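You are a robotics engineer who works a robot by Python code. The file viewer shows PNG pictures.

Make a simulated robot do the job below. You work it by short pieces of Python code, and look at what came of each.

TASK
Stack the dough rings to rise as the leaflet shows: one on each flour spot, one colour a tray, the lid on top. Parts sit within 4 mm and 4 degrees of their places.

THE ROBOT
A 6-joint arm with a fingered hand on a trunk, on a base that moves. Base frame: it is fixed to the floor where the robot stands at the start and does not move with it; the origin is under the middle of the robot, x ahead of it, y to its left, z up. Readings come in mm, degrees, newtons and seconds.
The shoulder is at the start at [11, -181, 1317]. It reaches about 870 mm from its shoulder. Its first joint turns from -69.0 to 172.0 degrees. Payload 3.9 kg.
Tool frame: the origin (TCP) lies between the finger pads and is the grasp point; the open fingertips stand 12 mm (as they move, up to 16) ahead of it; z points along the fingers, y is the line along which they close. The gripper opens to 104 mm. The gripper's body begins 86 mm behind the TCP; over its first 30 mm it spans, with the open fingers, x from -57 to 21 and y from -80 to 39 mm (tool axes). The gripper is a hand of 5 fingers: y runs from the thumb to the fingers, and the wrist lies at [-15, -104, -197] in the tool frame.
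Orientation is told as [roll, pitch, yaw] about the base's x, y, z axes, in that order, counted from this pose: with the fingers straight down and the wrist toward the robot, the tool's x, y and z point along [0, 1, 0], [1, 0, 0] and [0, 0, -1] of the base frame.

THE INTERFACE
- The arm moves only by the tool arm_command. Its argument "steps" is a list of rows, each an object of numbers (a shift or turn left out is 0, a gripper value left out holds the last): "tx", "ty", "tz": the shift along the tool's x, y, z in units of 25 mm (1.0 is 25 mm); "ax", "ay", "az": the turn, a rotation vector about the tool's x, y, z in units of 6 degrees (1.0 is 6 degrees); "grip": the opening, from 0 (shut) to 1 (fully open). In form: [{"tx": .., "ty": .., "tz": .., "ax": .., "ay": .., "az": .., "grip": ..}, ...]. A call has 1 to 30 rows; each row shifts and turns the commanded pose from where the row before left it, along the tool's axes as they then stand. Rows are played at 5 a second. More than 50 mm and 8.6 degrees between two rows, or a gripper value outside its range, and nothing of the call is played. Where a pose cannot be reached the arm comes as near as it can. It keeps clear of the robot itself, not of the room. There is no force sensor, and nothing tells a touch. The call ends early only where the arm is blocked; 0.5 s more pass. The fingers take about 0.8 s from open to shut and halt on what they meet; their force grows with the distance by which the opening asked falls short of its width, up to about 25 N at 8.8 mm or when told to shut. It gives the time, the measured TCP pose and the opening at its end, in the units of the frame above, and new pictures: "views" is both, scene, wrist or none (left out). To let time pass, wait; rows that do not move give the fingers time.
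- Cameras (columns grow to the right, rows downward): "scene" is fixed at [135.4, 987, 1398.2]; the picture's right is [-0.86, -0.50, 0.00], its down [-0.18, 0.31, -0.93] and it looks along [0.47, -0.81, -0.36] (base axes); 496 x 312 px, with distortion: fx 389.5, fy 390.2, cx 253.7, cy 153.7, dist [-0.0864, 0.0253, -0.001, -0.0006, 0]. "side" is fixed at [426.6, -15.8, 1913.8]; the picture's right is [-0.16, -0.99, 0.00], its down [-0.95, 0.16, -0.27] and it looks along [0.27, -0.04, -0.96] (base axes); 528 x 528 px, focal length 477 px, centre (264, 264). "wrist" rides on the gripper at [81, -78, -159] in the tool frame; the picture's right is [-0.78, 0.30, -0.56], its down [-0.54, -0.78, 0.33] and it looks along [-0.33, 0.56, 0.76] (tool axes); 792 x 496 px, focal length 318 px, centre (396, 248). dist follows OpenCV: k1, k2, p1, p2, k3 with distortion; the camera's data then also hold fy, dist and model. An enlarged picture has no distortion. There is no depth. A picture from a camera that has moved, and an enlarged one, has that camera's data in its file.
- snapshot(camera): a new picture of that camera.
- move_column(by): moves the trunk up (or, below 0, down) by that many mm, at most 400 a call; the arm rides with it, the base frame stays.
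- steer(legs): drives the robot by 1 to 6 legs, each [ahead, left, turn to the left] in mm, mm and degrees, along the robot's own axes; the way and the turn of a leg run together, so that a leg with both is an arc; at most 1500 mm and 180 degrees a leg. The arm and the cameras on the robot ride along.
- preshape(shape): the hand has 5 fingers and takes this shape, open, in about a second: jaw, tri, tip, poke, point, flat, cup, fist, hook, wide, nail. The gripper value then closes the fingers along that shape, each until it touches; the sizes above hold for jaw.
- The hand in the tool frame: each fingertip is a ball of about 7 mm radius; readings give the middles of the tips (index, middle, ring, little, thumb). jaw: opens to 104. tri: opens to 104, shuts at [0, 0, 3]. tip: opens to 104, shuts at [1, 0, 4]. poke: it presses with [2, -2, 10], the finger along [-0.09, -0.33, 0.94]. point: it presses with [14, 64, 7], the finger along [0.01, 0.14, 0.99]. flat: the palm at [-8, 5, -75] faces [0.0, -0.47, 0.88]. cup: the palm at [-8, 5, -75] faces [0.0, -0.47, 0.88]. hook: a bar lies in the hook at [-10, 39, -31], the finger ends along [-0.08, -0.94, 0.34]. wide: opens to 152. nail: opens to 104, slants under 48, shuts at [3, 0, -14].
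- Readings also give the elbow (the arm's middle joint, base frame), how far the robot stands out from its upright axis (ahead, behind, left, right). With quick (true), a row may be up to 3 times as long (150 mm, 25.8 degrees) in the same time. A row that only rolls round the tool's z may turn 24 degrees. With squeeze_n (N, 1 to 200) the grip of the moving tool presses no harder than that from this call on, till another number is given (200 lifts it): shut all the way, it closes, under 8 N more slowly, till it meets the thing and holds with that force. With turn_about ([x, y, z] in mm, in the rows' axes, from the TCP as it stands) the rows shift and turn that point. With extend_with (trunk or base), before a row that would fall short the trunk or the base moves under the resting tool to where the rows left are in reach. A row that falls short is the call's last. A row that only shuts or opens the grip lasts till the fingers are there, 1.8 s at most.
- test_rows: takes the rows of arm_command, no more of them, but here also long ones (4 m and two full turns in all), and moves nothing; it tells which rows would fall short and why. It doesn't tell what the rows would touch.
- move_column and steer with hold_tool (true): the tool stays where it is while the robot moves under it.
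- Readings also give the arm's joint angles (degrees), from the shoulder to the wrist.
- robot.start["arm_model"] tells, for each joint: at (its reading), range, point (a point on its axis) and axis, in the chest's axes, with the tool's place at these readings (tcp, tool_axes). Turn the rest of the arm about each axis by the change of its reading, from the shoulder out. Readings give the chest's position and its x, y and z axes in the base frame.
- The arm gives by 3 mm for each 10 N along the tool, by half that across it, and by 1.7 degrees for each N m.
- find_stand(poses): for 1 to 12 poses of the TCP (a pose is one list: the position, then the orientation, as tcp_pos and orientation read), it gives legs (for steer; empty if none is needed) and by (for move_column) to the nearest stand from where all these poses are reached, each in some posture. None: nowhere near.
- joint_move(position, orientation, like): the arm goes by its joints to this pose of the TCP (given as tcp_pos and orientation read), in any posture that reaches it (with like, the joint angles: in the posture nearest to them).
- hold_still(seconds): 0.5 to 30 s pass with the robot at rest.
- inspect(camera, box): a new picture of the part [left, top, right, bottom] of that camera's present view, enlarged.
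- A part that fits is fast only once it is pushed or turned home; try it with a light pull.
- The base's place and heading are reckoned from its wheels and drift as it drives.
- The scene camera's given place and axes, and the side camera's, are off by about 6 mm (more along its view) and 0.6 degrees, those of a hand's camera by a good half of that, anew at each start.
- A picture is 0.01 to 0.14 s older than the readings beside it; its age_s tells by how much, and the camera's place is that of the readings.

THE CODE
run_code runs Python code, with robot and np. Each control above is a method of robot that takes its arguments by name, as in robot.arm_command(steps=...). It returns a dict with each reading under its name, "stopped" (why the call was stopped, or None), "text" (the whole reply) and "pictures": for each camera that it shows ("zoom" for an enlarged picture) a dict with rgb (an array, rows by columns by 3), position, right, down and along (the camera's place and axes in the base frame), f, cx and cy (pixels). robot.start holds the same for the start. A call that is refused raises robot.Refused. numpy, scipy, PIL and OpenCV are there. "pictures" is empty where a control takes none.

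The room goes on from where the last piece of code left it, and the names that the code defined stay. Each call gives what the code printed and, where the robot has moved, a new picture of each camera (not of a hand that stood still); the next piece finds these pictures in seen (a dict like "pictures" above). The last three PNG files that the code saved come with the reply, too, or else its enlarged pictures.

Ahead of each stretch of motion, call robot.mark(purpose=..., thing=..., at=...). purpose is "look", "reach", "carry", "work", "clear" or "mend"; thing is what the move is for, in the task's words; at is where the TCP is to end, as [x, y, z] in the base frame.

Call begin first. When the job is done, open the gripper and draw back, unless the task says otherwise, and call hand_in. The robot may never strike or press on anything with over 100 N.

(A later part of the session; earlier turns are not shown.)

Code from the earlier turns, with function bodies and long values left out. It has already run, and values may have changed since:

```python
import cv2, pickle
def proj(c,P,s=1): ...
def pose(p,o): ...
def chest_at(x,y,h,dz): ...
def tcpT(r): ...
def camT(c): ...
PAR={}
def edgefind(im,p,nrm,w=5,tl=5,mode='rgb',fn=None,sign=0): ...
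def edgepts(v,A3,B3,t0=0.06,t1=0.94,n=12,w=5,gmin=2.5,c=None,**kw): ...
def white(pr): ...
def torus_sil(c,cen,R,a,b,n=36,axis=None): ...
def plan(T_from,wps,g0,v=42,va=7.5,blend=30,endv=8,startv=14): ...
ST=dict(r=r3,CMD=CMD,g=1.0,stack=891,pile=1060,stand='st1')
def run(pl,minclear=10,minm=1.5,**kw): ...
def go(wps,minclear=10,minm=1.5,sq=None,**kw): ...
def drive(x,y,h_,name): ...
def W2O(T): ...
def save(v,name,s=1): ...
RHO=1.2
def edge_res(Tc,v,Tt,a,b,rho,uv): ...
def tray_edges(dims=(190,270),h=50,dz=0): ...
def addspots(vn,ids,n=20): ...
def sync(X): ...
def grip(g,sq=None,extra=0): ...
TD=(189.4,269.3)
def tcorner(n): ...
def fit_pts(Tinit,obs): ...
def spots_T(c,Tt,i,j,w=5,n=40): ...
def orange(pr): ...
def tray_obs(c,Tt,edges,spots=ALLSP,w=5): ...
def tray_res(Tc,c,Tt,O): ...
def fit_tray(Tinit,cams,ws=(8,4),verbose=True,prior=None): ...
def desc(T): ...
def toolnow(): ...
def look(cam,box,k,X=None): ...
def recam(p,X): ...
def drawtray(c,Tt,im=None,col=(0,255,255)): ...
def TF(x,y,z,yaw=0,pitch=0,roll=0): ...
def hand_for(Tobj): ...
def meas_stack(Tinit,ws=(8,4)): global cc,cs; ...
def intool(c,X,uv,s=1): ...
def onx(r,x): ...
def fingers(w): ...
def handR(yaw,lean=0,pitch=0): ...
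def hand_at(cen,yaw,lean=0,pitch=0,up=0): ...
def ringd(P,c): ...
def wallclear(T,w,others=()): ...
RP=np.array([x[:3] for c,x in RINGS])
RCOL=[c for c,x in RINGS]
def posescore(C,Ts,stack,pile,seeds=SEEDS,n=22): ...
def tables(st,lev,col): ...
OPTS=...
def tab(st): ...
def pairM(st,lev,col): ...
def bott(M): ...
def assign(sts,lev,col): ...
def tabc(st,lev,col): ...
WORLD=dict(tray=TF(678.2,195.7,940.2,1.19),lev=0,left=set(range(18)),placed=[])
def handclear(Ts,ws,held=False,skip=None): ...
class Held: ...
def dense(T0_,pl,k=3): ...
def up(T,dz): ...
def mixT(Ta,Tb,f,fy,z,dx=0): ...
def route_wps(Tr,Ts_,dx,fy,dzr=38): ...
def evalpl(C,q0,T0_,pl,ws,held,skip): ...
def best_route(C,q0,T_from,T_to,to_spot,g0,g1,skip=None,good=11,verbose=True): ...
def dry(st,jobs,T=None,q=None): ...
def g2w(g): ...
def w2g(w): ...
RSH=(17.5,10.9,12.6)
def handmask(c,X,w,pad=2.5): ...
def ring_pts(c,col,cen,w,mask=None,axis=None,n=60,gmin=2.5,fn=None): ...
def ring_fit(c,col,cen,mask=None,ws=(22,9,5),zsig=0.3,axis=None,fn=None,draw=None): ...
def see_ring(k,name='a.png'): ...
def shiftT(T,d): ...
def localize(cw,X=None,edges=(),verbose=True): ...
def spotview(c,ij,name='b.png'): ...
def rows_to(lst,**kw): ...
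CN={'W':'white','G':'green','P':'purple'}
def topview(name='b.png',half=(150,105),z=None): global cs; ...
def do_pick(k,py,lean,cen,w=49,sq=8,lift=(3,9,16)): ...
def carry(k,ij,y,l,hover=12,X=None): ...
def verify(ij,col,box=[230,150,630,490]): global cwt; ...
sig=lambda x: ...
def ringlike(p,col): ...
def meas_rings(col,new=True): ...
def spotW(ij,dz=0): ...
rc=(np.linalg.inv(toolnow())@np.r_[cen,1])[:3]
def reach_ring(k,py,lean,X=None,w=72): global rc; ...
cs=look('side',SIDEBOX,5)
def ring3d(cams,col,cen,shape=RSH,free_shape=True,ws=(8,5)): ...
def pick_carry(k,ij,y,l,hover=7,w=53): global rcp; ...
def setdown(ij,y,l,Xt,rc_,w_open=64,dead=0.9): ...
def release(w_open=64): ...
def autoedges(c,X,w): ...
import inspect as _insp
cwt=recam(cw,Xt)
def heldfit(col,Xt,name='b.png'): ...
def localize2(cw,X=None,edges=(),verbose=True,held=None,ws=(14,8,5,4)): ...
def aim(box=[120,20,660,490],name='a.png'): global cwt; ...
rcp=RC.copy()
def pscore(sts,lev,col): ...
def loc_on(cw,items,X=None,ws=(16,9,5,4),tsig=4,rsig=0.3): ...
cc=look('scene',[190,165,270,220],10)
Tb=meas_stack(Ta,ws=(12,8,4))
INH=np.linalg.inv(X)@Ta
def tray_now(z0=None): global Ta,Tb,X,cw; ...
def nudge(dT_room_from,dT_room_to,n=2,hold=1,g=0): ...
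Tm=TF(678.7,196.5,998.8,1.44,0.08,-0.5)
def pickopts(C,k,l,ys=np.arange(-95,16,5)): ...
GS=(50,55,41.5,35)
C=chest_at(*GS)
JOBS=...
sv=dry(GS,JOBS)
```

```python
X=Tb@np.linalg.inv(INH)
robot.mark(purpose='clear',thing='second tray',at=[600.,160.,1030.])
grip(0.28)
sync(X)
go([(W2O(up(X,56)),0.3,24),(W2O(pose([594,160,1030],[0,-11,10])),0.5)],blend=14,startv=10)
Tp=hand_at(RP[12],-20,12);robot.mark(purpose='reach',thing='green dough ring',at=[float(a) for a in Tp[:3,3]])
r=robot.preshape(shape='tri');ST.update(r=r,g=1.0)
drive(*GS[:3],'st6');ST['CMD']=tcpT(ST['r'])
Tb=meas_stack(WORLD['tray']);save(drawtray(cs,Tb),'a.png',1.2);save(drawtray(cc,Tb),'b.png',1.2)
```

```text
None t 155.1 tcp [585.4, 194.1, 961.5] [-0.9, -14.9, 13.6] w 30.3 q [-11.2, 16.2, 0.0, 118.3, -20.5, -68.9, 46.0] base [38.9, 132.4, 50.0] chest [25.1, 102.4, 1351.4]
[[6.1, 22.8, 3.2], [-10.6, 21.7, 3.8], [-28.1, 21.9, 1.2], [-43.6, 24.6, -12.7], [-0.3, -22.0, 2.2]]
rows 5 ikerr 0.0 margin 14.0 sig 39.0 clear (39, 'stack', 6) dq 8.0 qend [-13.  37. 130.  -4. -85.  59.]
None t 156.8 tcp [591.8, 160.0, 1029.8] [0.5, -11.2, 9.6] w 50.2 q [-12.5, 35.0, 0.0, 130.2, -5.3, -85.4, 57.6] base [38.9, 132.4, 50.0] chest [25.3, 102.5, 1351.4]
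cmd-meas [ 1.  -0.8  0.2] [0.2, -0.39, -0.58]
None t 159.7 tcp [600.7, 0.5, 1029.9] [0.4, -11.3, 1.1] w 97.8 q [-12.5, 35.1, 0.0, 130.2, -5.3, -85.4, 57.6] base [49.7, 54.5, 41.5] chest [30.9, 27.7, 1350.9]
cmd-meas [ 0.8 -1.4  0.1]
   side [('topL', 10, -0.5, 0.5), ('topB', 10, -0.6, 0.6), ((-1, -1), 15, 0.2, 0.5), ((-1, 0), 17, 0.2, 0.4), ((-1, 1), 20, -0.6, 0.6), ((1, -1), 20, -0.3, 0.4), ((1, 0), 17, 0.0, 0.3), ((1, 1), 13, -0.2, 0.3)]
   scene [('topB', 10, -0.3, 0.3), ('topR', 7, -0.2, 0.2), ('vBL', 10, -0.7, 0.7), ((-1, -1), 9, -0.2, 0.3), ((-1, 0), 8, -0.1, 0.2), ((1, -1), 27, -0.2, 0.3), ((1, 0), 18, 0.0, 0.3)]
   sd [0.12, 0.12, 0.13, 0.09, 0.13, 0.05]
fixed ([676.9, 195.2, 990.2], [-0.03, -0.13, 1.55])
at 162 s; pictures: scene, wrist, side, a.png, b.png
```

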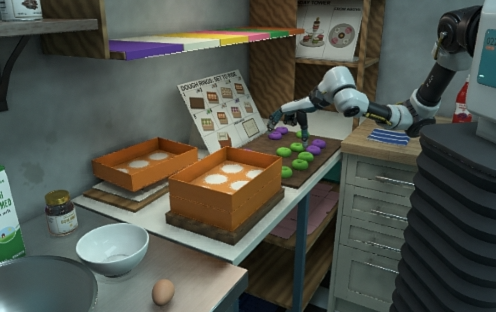

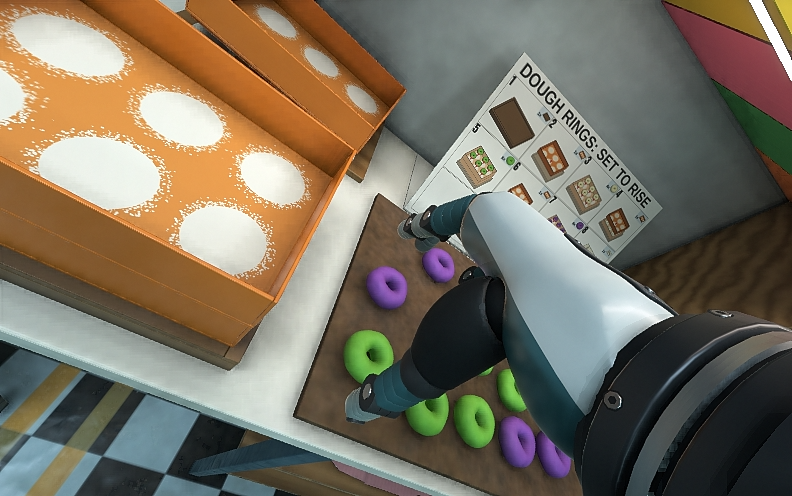

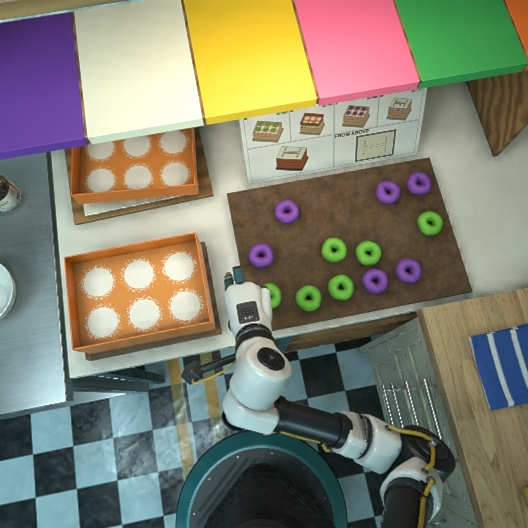

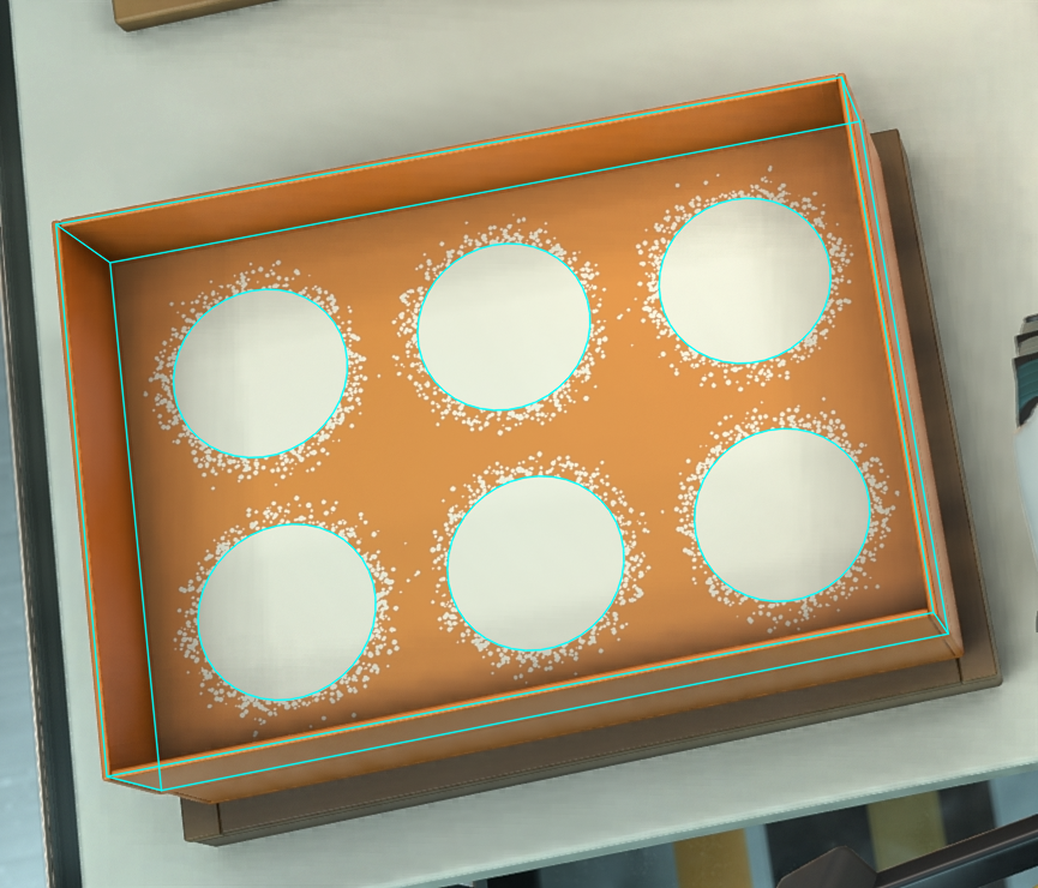

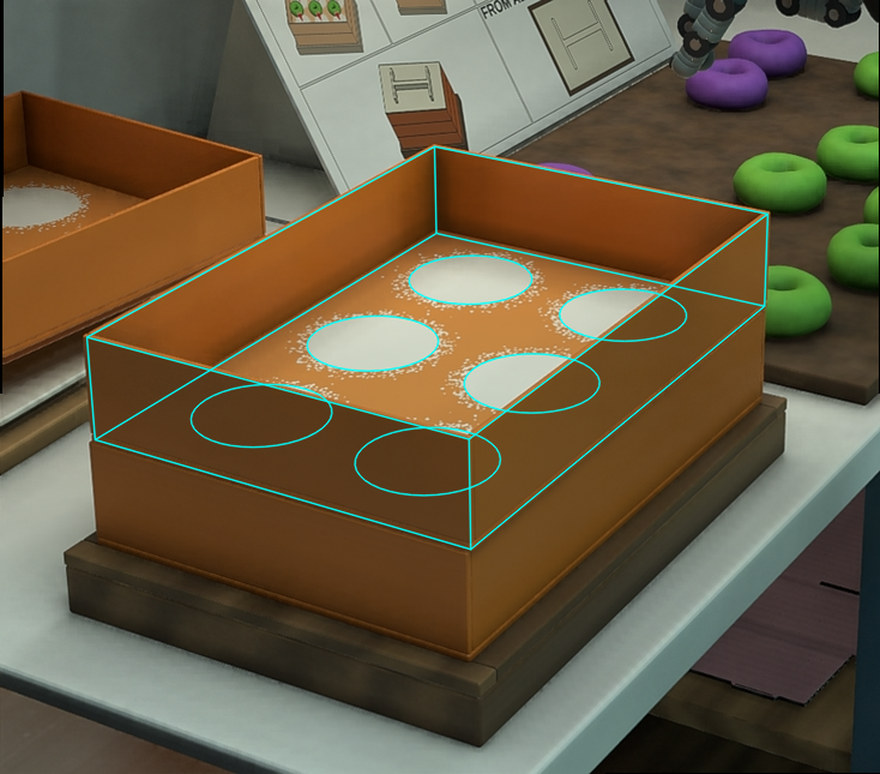

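```python
T1=TF(678.2,195.5,940.2,1.3)
WORLD['tray']=TF(676.9,195.2,990.2,1.55)
c8=look('scene',[155,160,295,250],8)
for T,nm in ((T1,'tray1'),(WORLD['tray'],'tray2')):
    O=tray_obs(c8,T,[('vBL',.15,.8),('vFR',.15,.8)],[],8)
    for o,r_ in zip(O,tray_res(camT(c8),c8,T,O)):print(nm,o[1],o[2],len(r_),np.median(r_).round(2),'px; mm/px %.2f'%(np.linalg.norm(c8['position']-T[:3,3])/c8['f']))
save(drawtray(c8,T1),'b.png',1.2)
cw=look('wrist',[0,0,460,380],3)
Xt,c=loc_on(cw,[(WORLD['tray'],[('topR',.1,.9),('vFR',.15,.85)],[(1,1),(1,0),(1,-1),(-1,0),(-1,-1)])])
save(drawtray(c,WORLD['tray']),'a.png',0.8)
c=look('wrist',[330,230,590,496],4,Xt);im=c['rgb'].copy();m=handmask(c,Xt,98)
for k in (1,6,12,14,15):
    cen,n,e=ring_fit(c,RCOL[k],RP[k],m,draw=im);print(k,(cen-RP[k]).round(1),n,round(e,2))
```

```text
tray1 vBL -1.2 10 -0.68 px; mm/px 0.34
tray1 vFR 1.2 9 0.46 px; mm/px 0.34
tray2 vBL -1.2 10 -1.3 px; mm/px 0.33
tray2 vFR 1.2 8 -0.32 px; mm/px 0.33
   [('topR', 9, -0.2, 0.2), ('vFR', 9, -0.2, 0.3), ((1, 1), 26, 0.0, 0.3), ((1, 0), 17, 0.3, 0.4), ((1, -1), 20, 0.2, 0.5), ((-1, 0), 15, 0.5, 0.5), ((-1, -1), 16, 0.2, 0.3)]
true-read [ 0.3 -1.  -0.8] [0.06, 0.16, 0.07] sd [0.1, 0.25, 0.31, 0.1, 0.06, 0.03]
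1 [-0.3  0.7  0.1] 44 0.29
6 [-0.3  0.7  0. ] 59 0.29
12 [0.2 1.2 0. ] 35 0.5
14 [0.1 0.5 0.2] 55 0.52
15 [ 0.1  0.4 -0. ] 57 0.41
at 171 s; pictures: b.png, a.png
```

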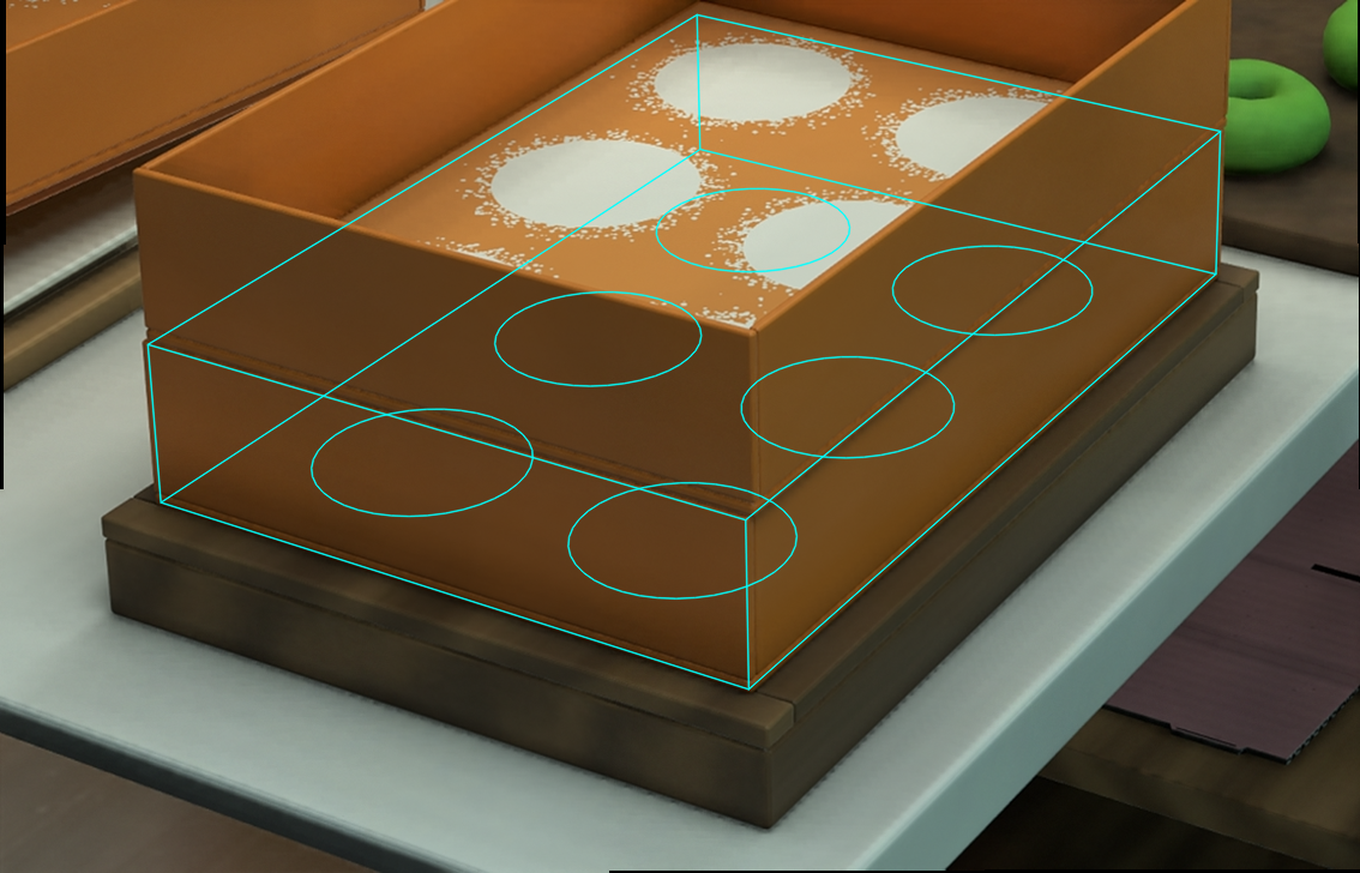

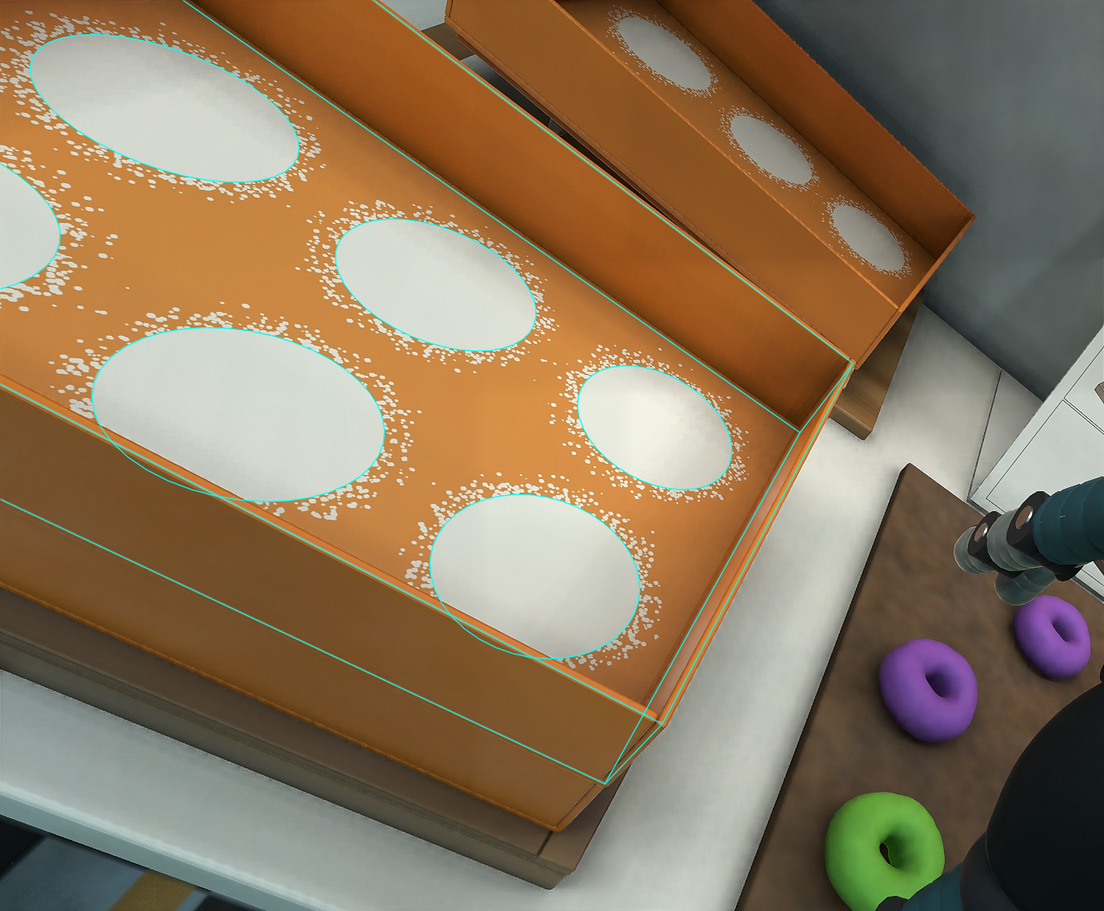

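```python
PAR['st6'][:2]+=[0.3,-1.2]
def reach_direct(k,py,lean,X,via=(),w=72):
    global rc
    Tp=hand_at(RP[k],py,lean)
    robot.mark(purpose='reach',thing=CN[RCOL[k]]+' dough ring',at=[float(a) for a in Tp[:3,3]])
    pl=plan(X,[(T,w2g(w+4)) for T in via]+[(up(Tp,48),w2g(w)),(up(Tp,0.5),w2g(w),20)],ST['g'],v=44,blend=26)
    hc=handclear([p[0] for p in pl],[g2w(p[1]) for p in pl],False,k);print('hc',hc.round());assert hc.min()>4
    ST['CMD']=W2O(X);run([(W2O(T),g) for T,g in pl])
    cen,n,e=see_ring(k);rc=(np.linalg.inv(toolnow())@np.r_[cen,1])[:3];print('ring in tool',rc);return cen
cen=reach_direct(12,-20,12,toolnow())
```

```text
hc [62. 70. 81. 58. 40. 27. 17. 16.]
rows 8 ikerr 0.0 margin 15.0 sig 38.0 clear (39, 'rings', 6) dq 11.0 qend [-20.  41. 105.   3. -63.  86.]
None t 173.2 tcp [637.7, -65.7, 886.7] [11.9, -0.1, -19.5] w 72.2 q [-19.5, 40.3, 0.0, 105.7, 2.3, -63.5, 85.9] base [49.7, 54.7, 41.5] chest [30.9, 27.8, 1351.0]
cmd-meas [ 1.8 -2.   1. ] [0.03, 0.1, 0.32]
ring 12 seen-known [0.1 2.  0.2] 37 0.36
ring in tool [0.8 1.  2.9]
at 173 s; pictures: scene, wrist, side, a.png
```

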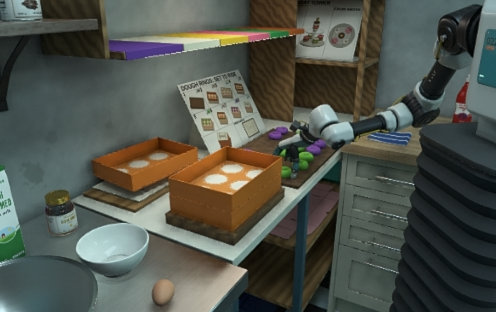

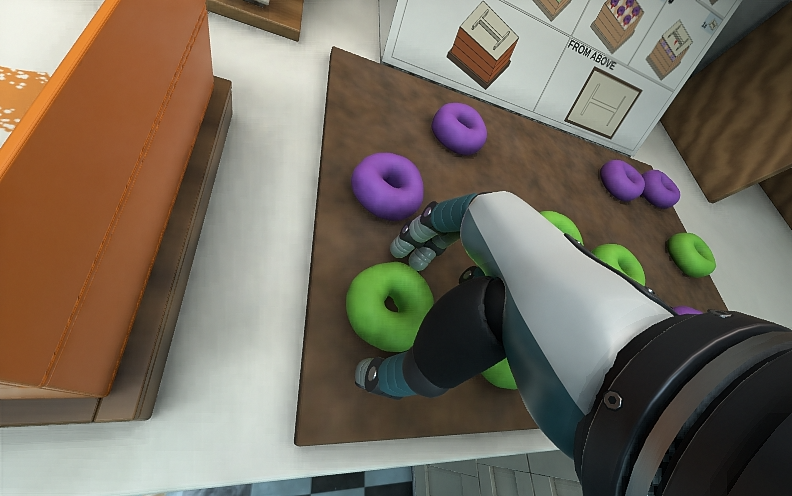

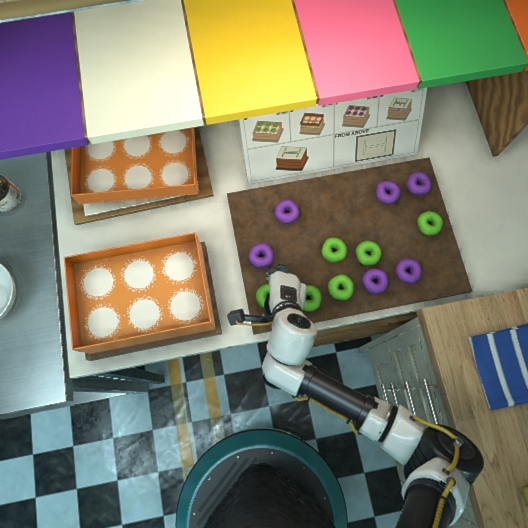

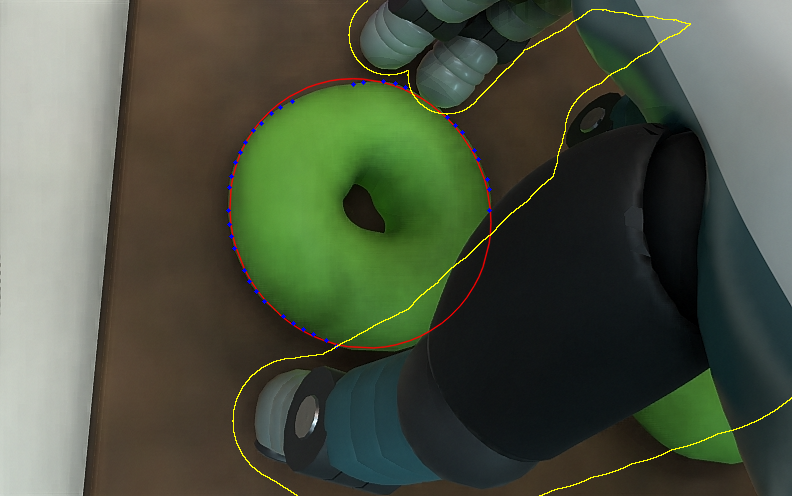

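```python
def sceneview(cens,name='c.png',s=1.2):
    global cc
    uv=proj(SC0,np.array(cens[0])[None])[0];u=(uv[0]-SC0['cx'])/SC0['f']*389.5+253.7;v=(uv[1]-SC0['cy'])/SC0['f']*390+153.7
    cc=look('scene',[u-24,v-16,u+24,v+14],10);im=cc['rgb'].copy()
    for cen,col in zip(cens,[(255,0,0),(0,0,255),(255,255,0)]):cv2.polylines(im,[(torus_sil(cc,cen,*RSH,n=60)[0]*16-8).astype(np.int32)],True,col,1,cv2.LINE_AA,4)
    save(im,name,s)
SC0=c8
Xt=pick_carry(12,(-1,1),38,12)
hf_=heldfit('G',Xt);sceneview([(Xt@np.r_[rcp,1])[:3]],s=1.6)
```

```text
route 12.4 (0, np.float64(0.25), {'m': 14, 'sg': 44, 'c': 25, 'hc': np.float64(5.6), 'dq': 13, 'n': 15})
rows 19 ikerr 0.0 margin 14.0 sig 44.0 clear (25, 'stack', 6) dq 13.0 qend [ 27.   3.  87.  11. -76.   8.]
None t 179.0 tcp [636.3, 276.6, 966.9] [12.3, 0.2, 37.8] w 41.2 q [27.1, 3.5, 0.0, 86.6, 11.3, -75.8, 8.3] base [49.7, 54.7, 41.5] chest [30.9, 31.5, 1352.7]
cmd-meas [-4.8  2.2  0.2] [-0.11, -0.3, -0.42]
[[9.0, 26.5, 4.3], [-9.2, 26.4, 3.9], [-24.9, -5.9, -56.9], [-36.8, -7.6, -62.6], [0.7, -31.2, 3.2]]
   [('topL', 10, -0.0, 0.0), ('topL', 10, -0.1, 0.1), ((-1, 0), 10, 1.5, 1.5), ((-1, 1), 6, 1.2, 1.2)] sd [0.26, 0.19, 0.23, 0.17, 0.15, 0.08]
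true-read [ 0.2 -1.  -3.8] [0.02, -0.11, 0.35]
ring-spot [ 5.  -3.2  3.1]
held fit in tool [ 1.9 -3.8  3.1] rcp [ 0.5 -0.1  2.9] 19 0.36
at 179 s; pictures: scene, wrist, side, a.png, b.png, c.png
```

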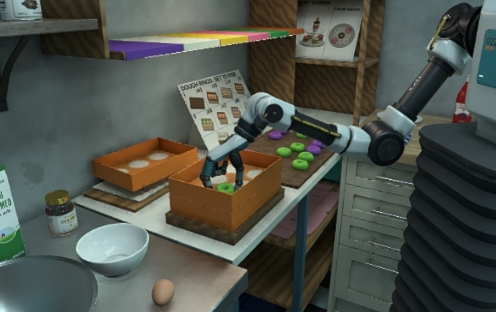

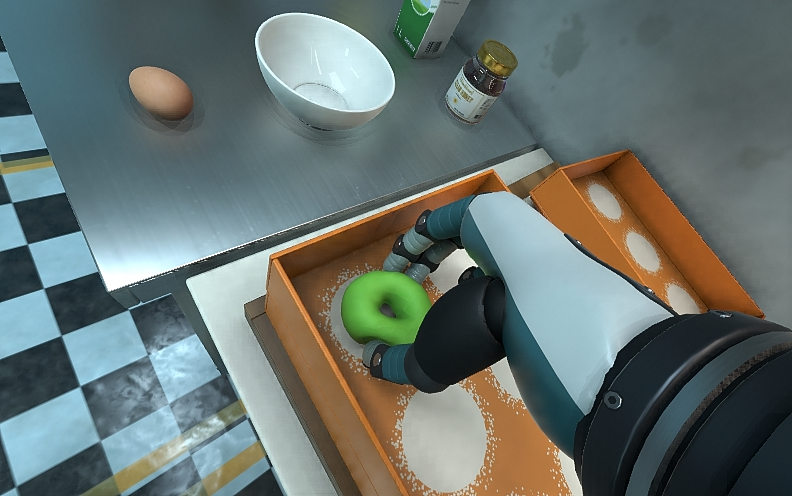

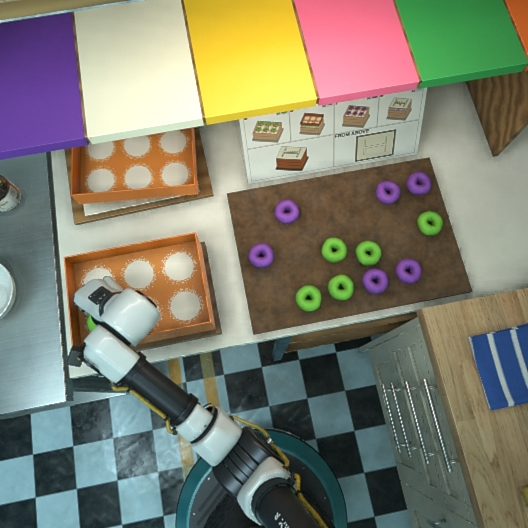

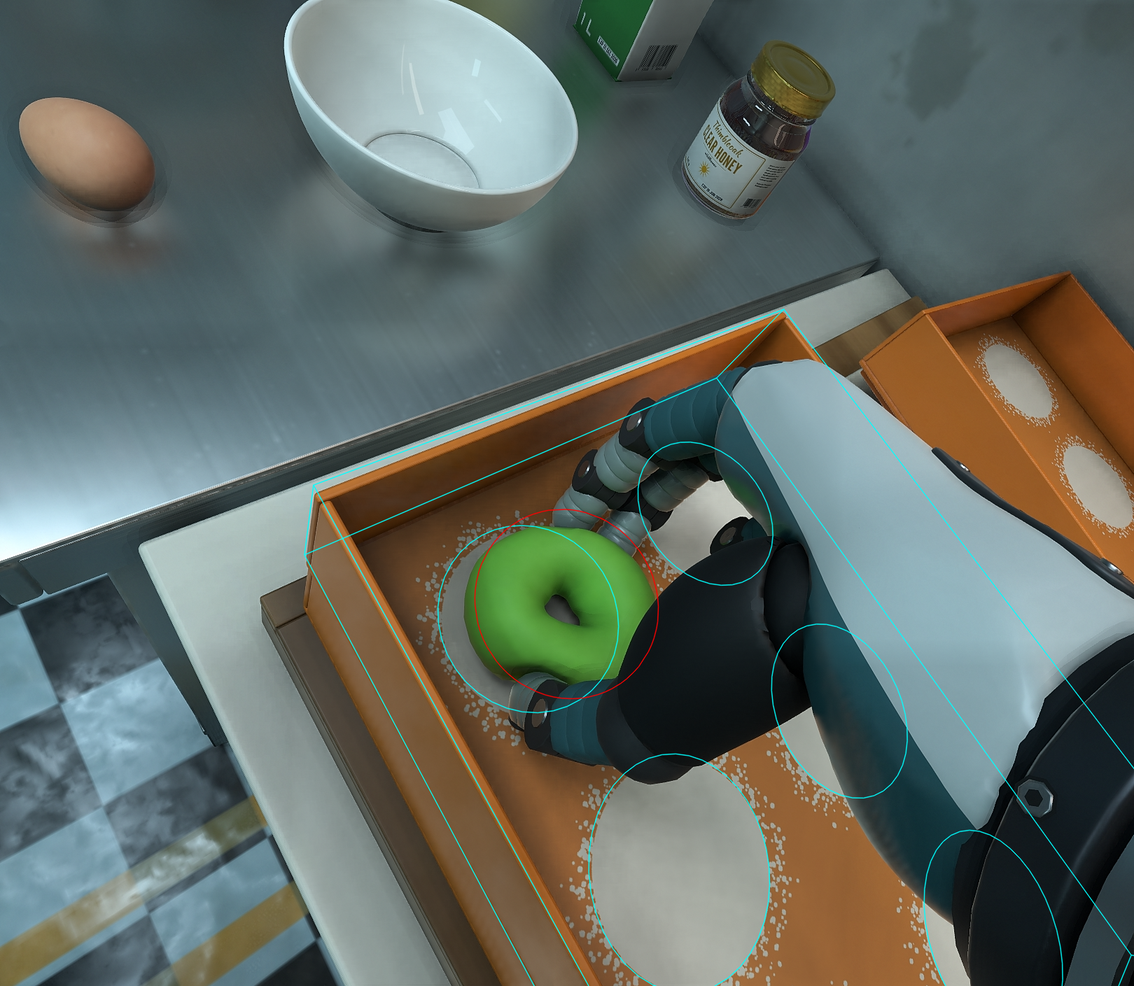

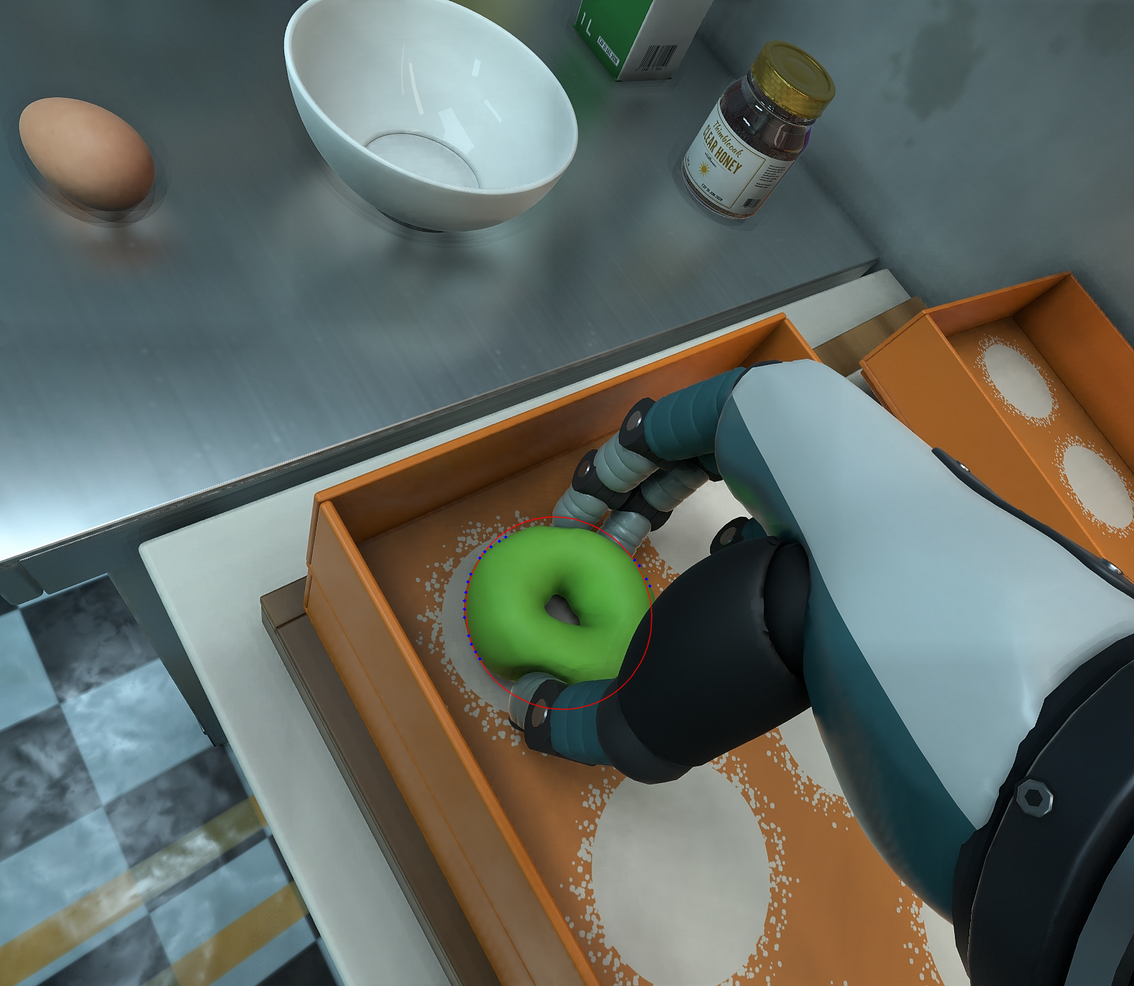

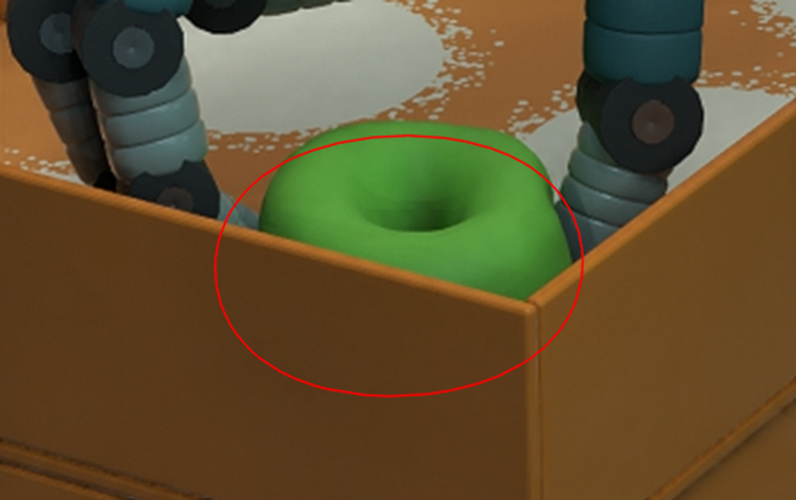

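```python
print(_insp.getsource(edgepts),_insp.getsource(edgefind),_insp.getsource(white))
def orange(p):
    p=p.astype(float);return 255*sig(((p[...,0]-p[...,2])/(p.sum(-1)+12)-0.17)/0.06)*sig(((p[...,0]-p[...,1])/(p.sum(-1)+12)-0.06)/0.03)
o_=orange(cwt['rgb']);save(np.repeat(o_[...,None],3,-1).astype(np.uint8),'a.png',0.5)
```

```text
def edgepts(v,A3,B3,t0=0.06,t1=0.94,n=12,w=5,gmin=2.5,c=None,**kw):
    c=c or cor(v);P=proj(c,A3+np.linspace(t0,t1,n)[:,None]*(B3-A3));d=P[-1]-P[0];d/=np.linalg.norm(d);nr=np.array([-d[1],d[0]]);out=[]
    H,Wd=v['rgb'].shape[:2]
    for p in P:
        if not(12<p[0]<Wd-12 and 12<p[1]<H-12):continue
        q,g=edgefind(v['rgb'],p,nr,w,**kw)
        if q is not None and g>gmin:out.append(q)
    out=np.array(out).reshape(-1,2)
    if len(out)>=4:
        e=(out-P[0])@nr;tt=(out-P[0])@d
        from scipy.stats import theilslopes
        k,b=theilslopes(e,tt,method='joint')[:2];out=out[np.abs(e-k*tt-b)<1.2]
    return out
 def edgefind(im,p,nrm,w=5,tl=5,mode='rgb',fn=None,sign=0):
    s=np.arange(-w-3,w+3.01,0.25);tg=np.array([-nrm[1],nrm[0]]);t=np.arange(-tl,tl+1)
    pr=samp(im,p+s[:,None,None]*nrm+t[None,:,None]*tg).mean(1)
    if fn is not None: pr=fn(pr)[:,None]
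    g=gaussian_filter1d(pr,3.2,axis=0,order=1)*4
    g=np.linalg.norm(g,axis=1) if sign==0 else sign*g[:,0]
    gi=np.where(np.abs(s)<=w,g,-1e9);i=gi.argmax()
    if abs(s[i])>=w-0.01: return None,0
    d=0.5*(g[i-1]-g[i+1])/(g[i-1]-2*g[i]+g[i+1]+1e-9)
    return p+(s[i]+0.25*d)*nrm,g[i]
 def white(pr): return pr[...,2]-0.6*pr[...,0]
at 179 s; pictures: a.png
```

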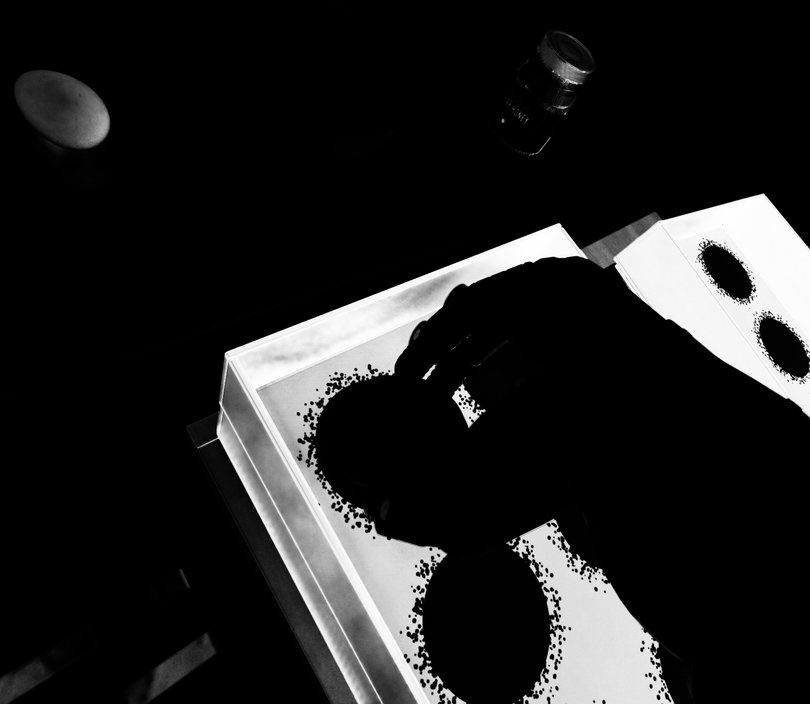

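```python
def osil(c,Tt,a,b,t0,t1,n,w):
    Tc=camT(c);A=(Tt@np.r_[a,1])[:3];B=(Tt@np.r_[b,1])[:3];nrm=np.cross(A-Tc[:3,3],B-A);nrm/=np.linalg.norm(nrm)
    if nrm@(A-(Tt@[0,0,-25,1])[:3])<0:nrm=-nrm
    P=proj(c,A+RHO*nrm+np.linspace(t0,t1,n)[:,None]*(B-A));d=P[-1]-P[0];d/=np.linalg.norm(d);nr=np.array([-d[1],d[0]])
    if nr@(proj(c,(A+3*RHO*nrm+t0*(B-A))[None])[0]-P[0])<0:nr=-nr
    H,Wd=c['rgb'].shape[:2];out=[]
    for p in P:
        if not(w+8<p[0]<Wd-w-8 and w+8<p[1]<H-w-8):continue
        q,g=edgefind(c['rgb'],p,nr,w,3,fn=orange,sign=-1)
        if q is None or g<35:continue
        q2,g=edgefind(c['rgb'],q,nr,2,3)
        if q2 is not None:out.append(q2)
    e=edge_res(Tc,c,Tt,a,b,0,proj(c,(A+B)/2+RHO*nrm))
    return RHO*np.sign(e[0]),np.array(out).reshape(-1,2)
def tray_obs2(c,Tt,edges,spots,w):
    O=[];E=tray_edges(TD,50)
    for e in edges:
        nm,t0,t1=(e,.08,.92) if isinstance(e,str) else e
        rho,p=osil(c,Tt,*E[nm],t0,t1,max(4,int((t1-t0)*(18 if nm[0]=='t' else 9))),w)
        if len(p)>1:O.append(('e',nm,rho,p))
    for i,j in spots:
        p=spots_T(c,Tt,i,j,min(w,10),n=72)
        if len(p)>3:O.append(('s',(i,j),0,p))
    return O
src=_insp.getsource(localize2).replace("edges=[e for e in edges if e[0][0]=='t']","pass").replace('tray_obs(','tray_obs2(').replace('ws=(14,8,5,4)','ws=(18,10,6,4)')
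exec(src)
def held_est(col,Xt,name='b.png'):
    global rcp
    t=heldfit(col,Xt,name);F=np.array(ST['r']['fingertips']);mid=((F[0,1]+F[1,1])/2+F[4,1])/2
    rcp=np.array([0.35*rc[0]+0.5*(t[0]-0.5),0.5*(mid-0.6)+0.5*t[1],rc[2]]);print('mid',round(mid,1),'rcp ->',rcp.round(1));return rcp
Xt=aim();held_est('G',Xt);print('ring-spot',(Xt@np.r_[rcp,1])[:3]-spotW((-1,1)));sceneview([(Xt@np.r_[rcp,1])[:3]],s=1.3)
```

```text
[('topL', 5, 0.1, 0.1), ('topL', 9, -0.1, 0.1), ('vFL', 3, -0.3, 0.3), ((-1, 0), 27, 0.3, 0.7), ((-1, 1), 14, 0.1, 0.3), ((1, -1), 6, 0.2, 0.2), ((1, 0), 4, 0.2, 0.2), ((1, 1), 4, 0.1, 0.1)] sd [0.11, 0.1, 0.12, 0.09, 0.1, 0.05]
true-read [-0.9  0.7 -0.7] [0.01, 0.03, 0.02]
held fit in tool [ 1.9 -3.8  3.2] rcp [ 0.5 -0.1  2.9] 19 0.38
mid -2.4 rcp -> [ 1.  -3.4  2.9]
ring-spot [ 1.  -3.2  6.2]
at 179 s; pictures: a.png, b.png, c.png
```

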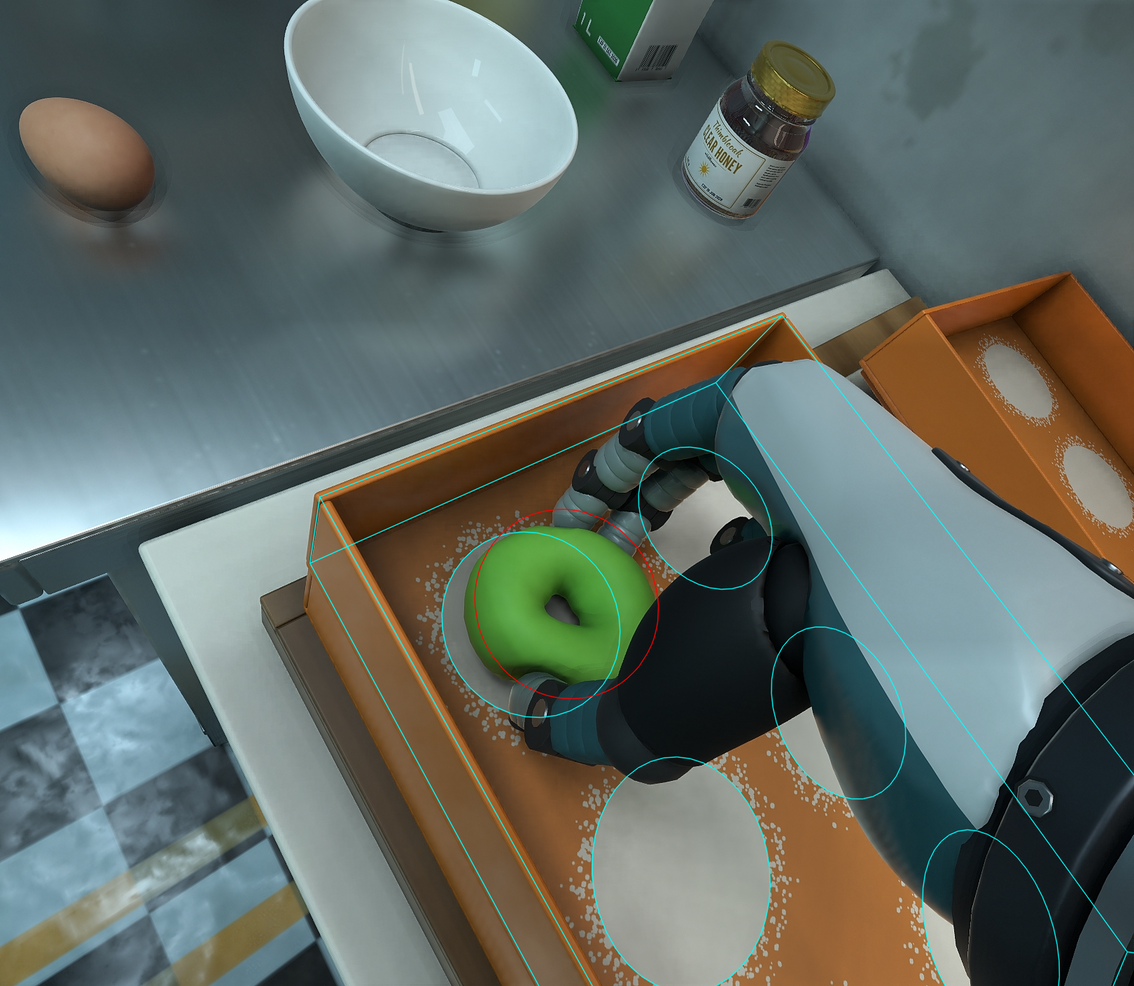

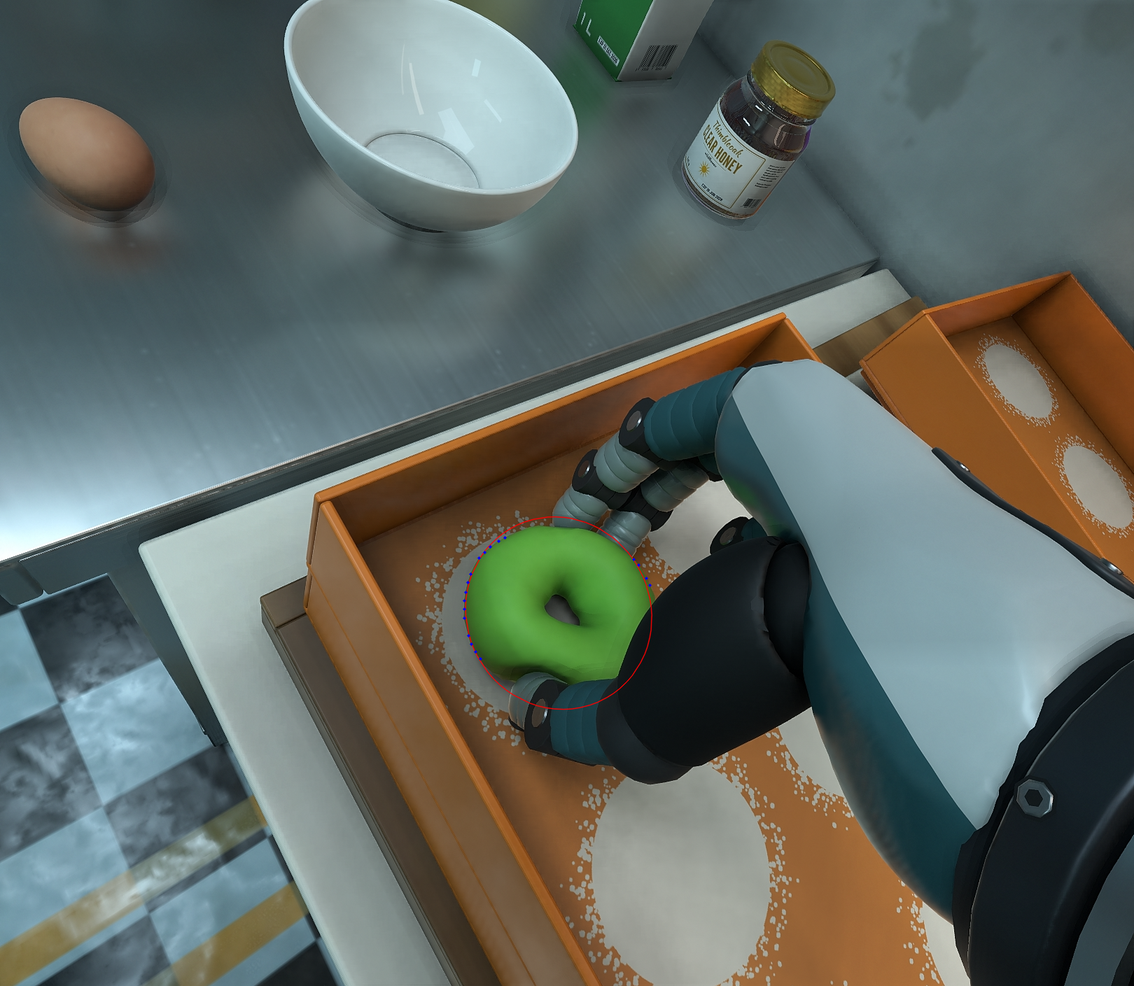

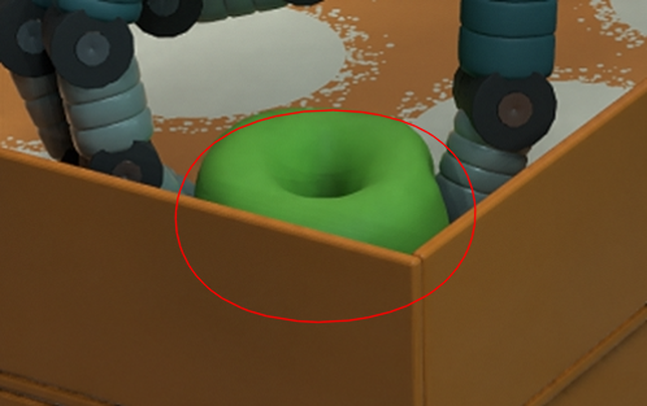

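```python
def finish(ij,y,l,col,tol=1.5):
    global Xt
    setdown(ij,y,l,Xt,rcp)
    Xt=aim(name=None);off=(Xt@np.r_[rcp,1])[:3]-spotW(ij);print('ring-spot',off)
    if np.linalg.norm(off[:2])<tol and abs(off[2])<1.6:
        robot.mark(purpose='clear',thing=CN[col]+' dough ring',at=[float(a) for a in Xt[:3,3]]);release()
        Xt=aim(name=None);t=heldfit(col,Xt);print('relaxed ring-spot',((Xt@np.r_[t,1])[:3]-spotW(ij)).round(1));sceneview([spotW(ij)],s=1.3);return True
    print('NOT released');return False
finish((-1,1),38,12,'G')
```

```text
None t 179.7 tcp [635.6, 281.1, 962.8] [12.3, 0.1, 37.8] w 41.2 q [27.0, 3.1, 0.0, 85.8, 10.8, -75.0, 8.1] base [49.7, 54.7, 41.5] chest [30.9, 31.6, 1352.7]
[[9.0, 26.5, 4.3], [-9.2, 26.4, 3.9], [-24.9, -5.9, -56.9], [-36.8, -7.6, -62.6], [0.7, -31.2, 3.2]]
   [('topL', 4, 0.1, 0.1), ('topL', 7, 0.0, 0.0), ('vFL', 5, -0.2, 0.2), ((-1, 0), 28, 0.4, 0.9), ((-1, 1), 9, 0.1, 0.2), ((1, -1), 4, 0.3, 0.3), ((1, 0), 5, 0.3, 0.4), ((1, 1), 4, 0.1, 0.1)] sd [0.12, 0.11, 0.14, 0.09, 0.11, 0.05]
true-read [-1.2 -1.1 -1.2] [-0.04, 0.06, 0.03]
ring-spot [ 0.  -0.5  1.6]
None t 181.2 tcp [635.6, 280.9, 963.0] [12.3, 0.2, 37.8] w 62.5 q [27.0, 3.1, 0.0, 85.8, 10.9, -75.0, 8.1] base [49.7, 54.7, 41.5] chest [30.9, 31.4, 1352.7]
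[[8.7, 38.7, 3.8], [-8.3, 38.1, 4.6], [-25.9, -7.0, -54.6], [-36.8, -7.6, -62.6], [-0.4, -39.2, 2.8]]
   [('topL', 4, 0.1, 0.1), ('topL', 7, -0.0, 0.0), ('vFL', 4, -0.3, 0.3), ((-1, 0), 26, 0.5, 0.7), ((-1, 1), 9, 0.1, 0.2), ((1, -1), 4, 0.4, 0.4), ((1, 0), 5, 0.3, 0.3), ((1, 1), 5, 0.0, 0.0)] sd [0.12, 0.1, 0.13, 0.09, 0.1, 0.05]
true-read [-1.2 -1.  -1.2] [0.01, 0.03, 0.03]
held fit in tool [ 1.5 -3.6  3.1] rcp [ 1.  -3.4  2.9] 36 0.35
relaxed ring-spot [-0.5 -0.3  1.8]
at 181 s; pictures: scene, wrist, side, b.png, c.png
```

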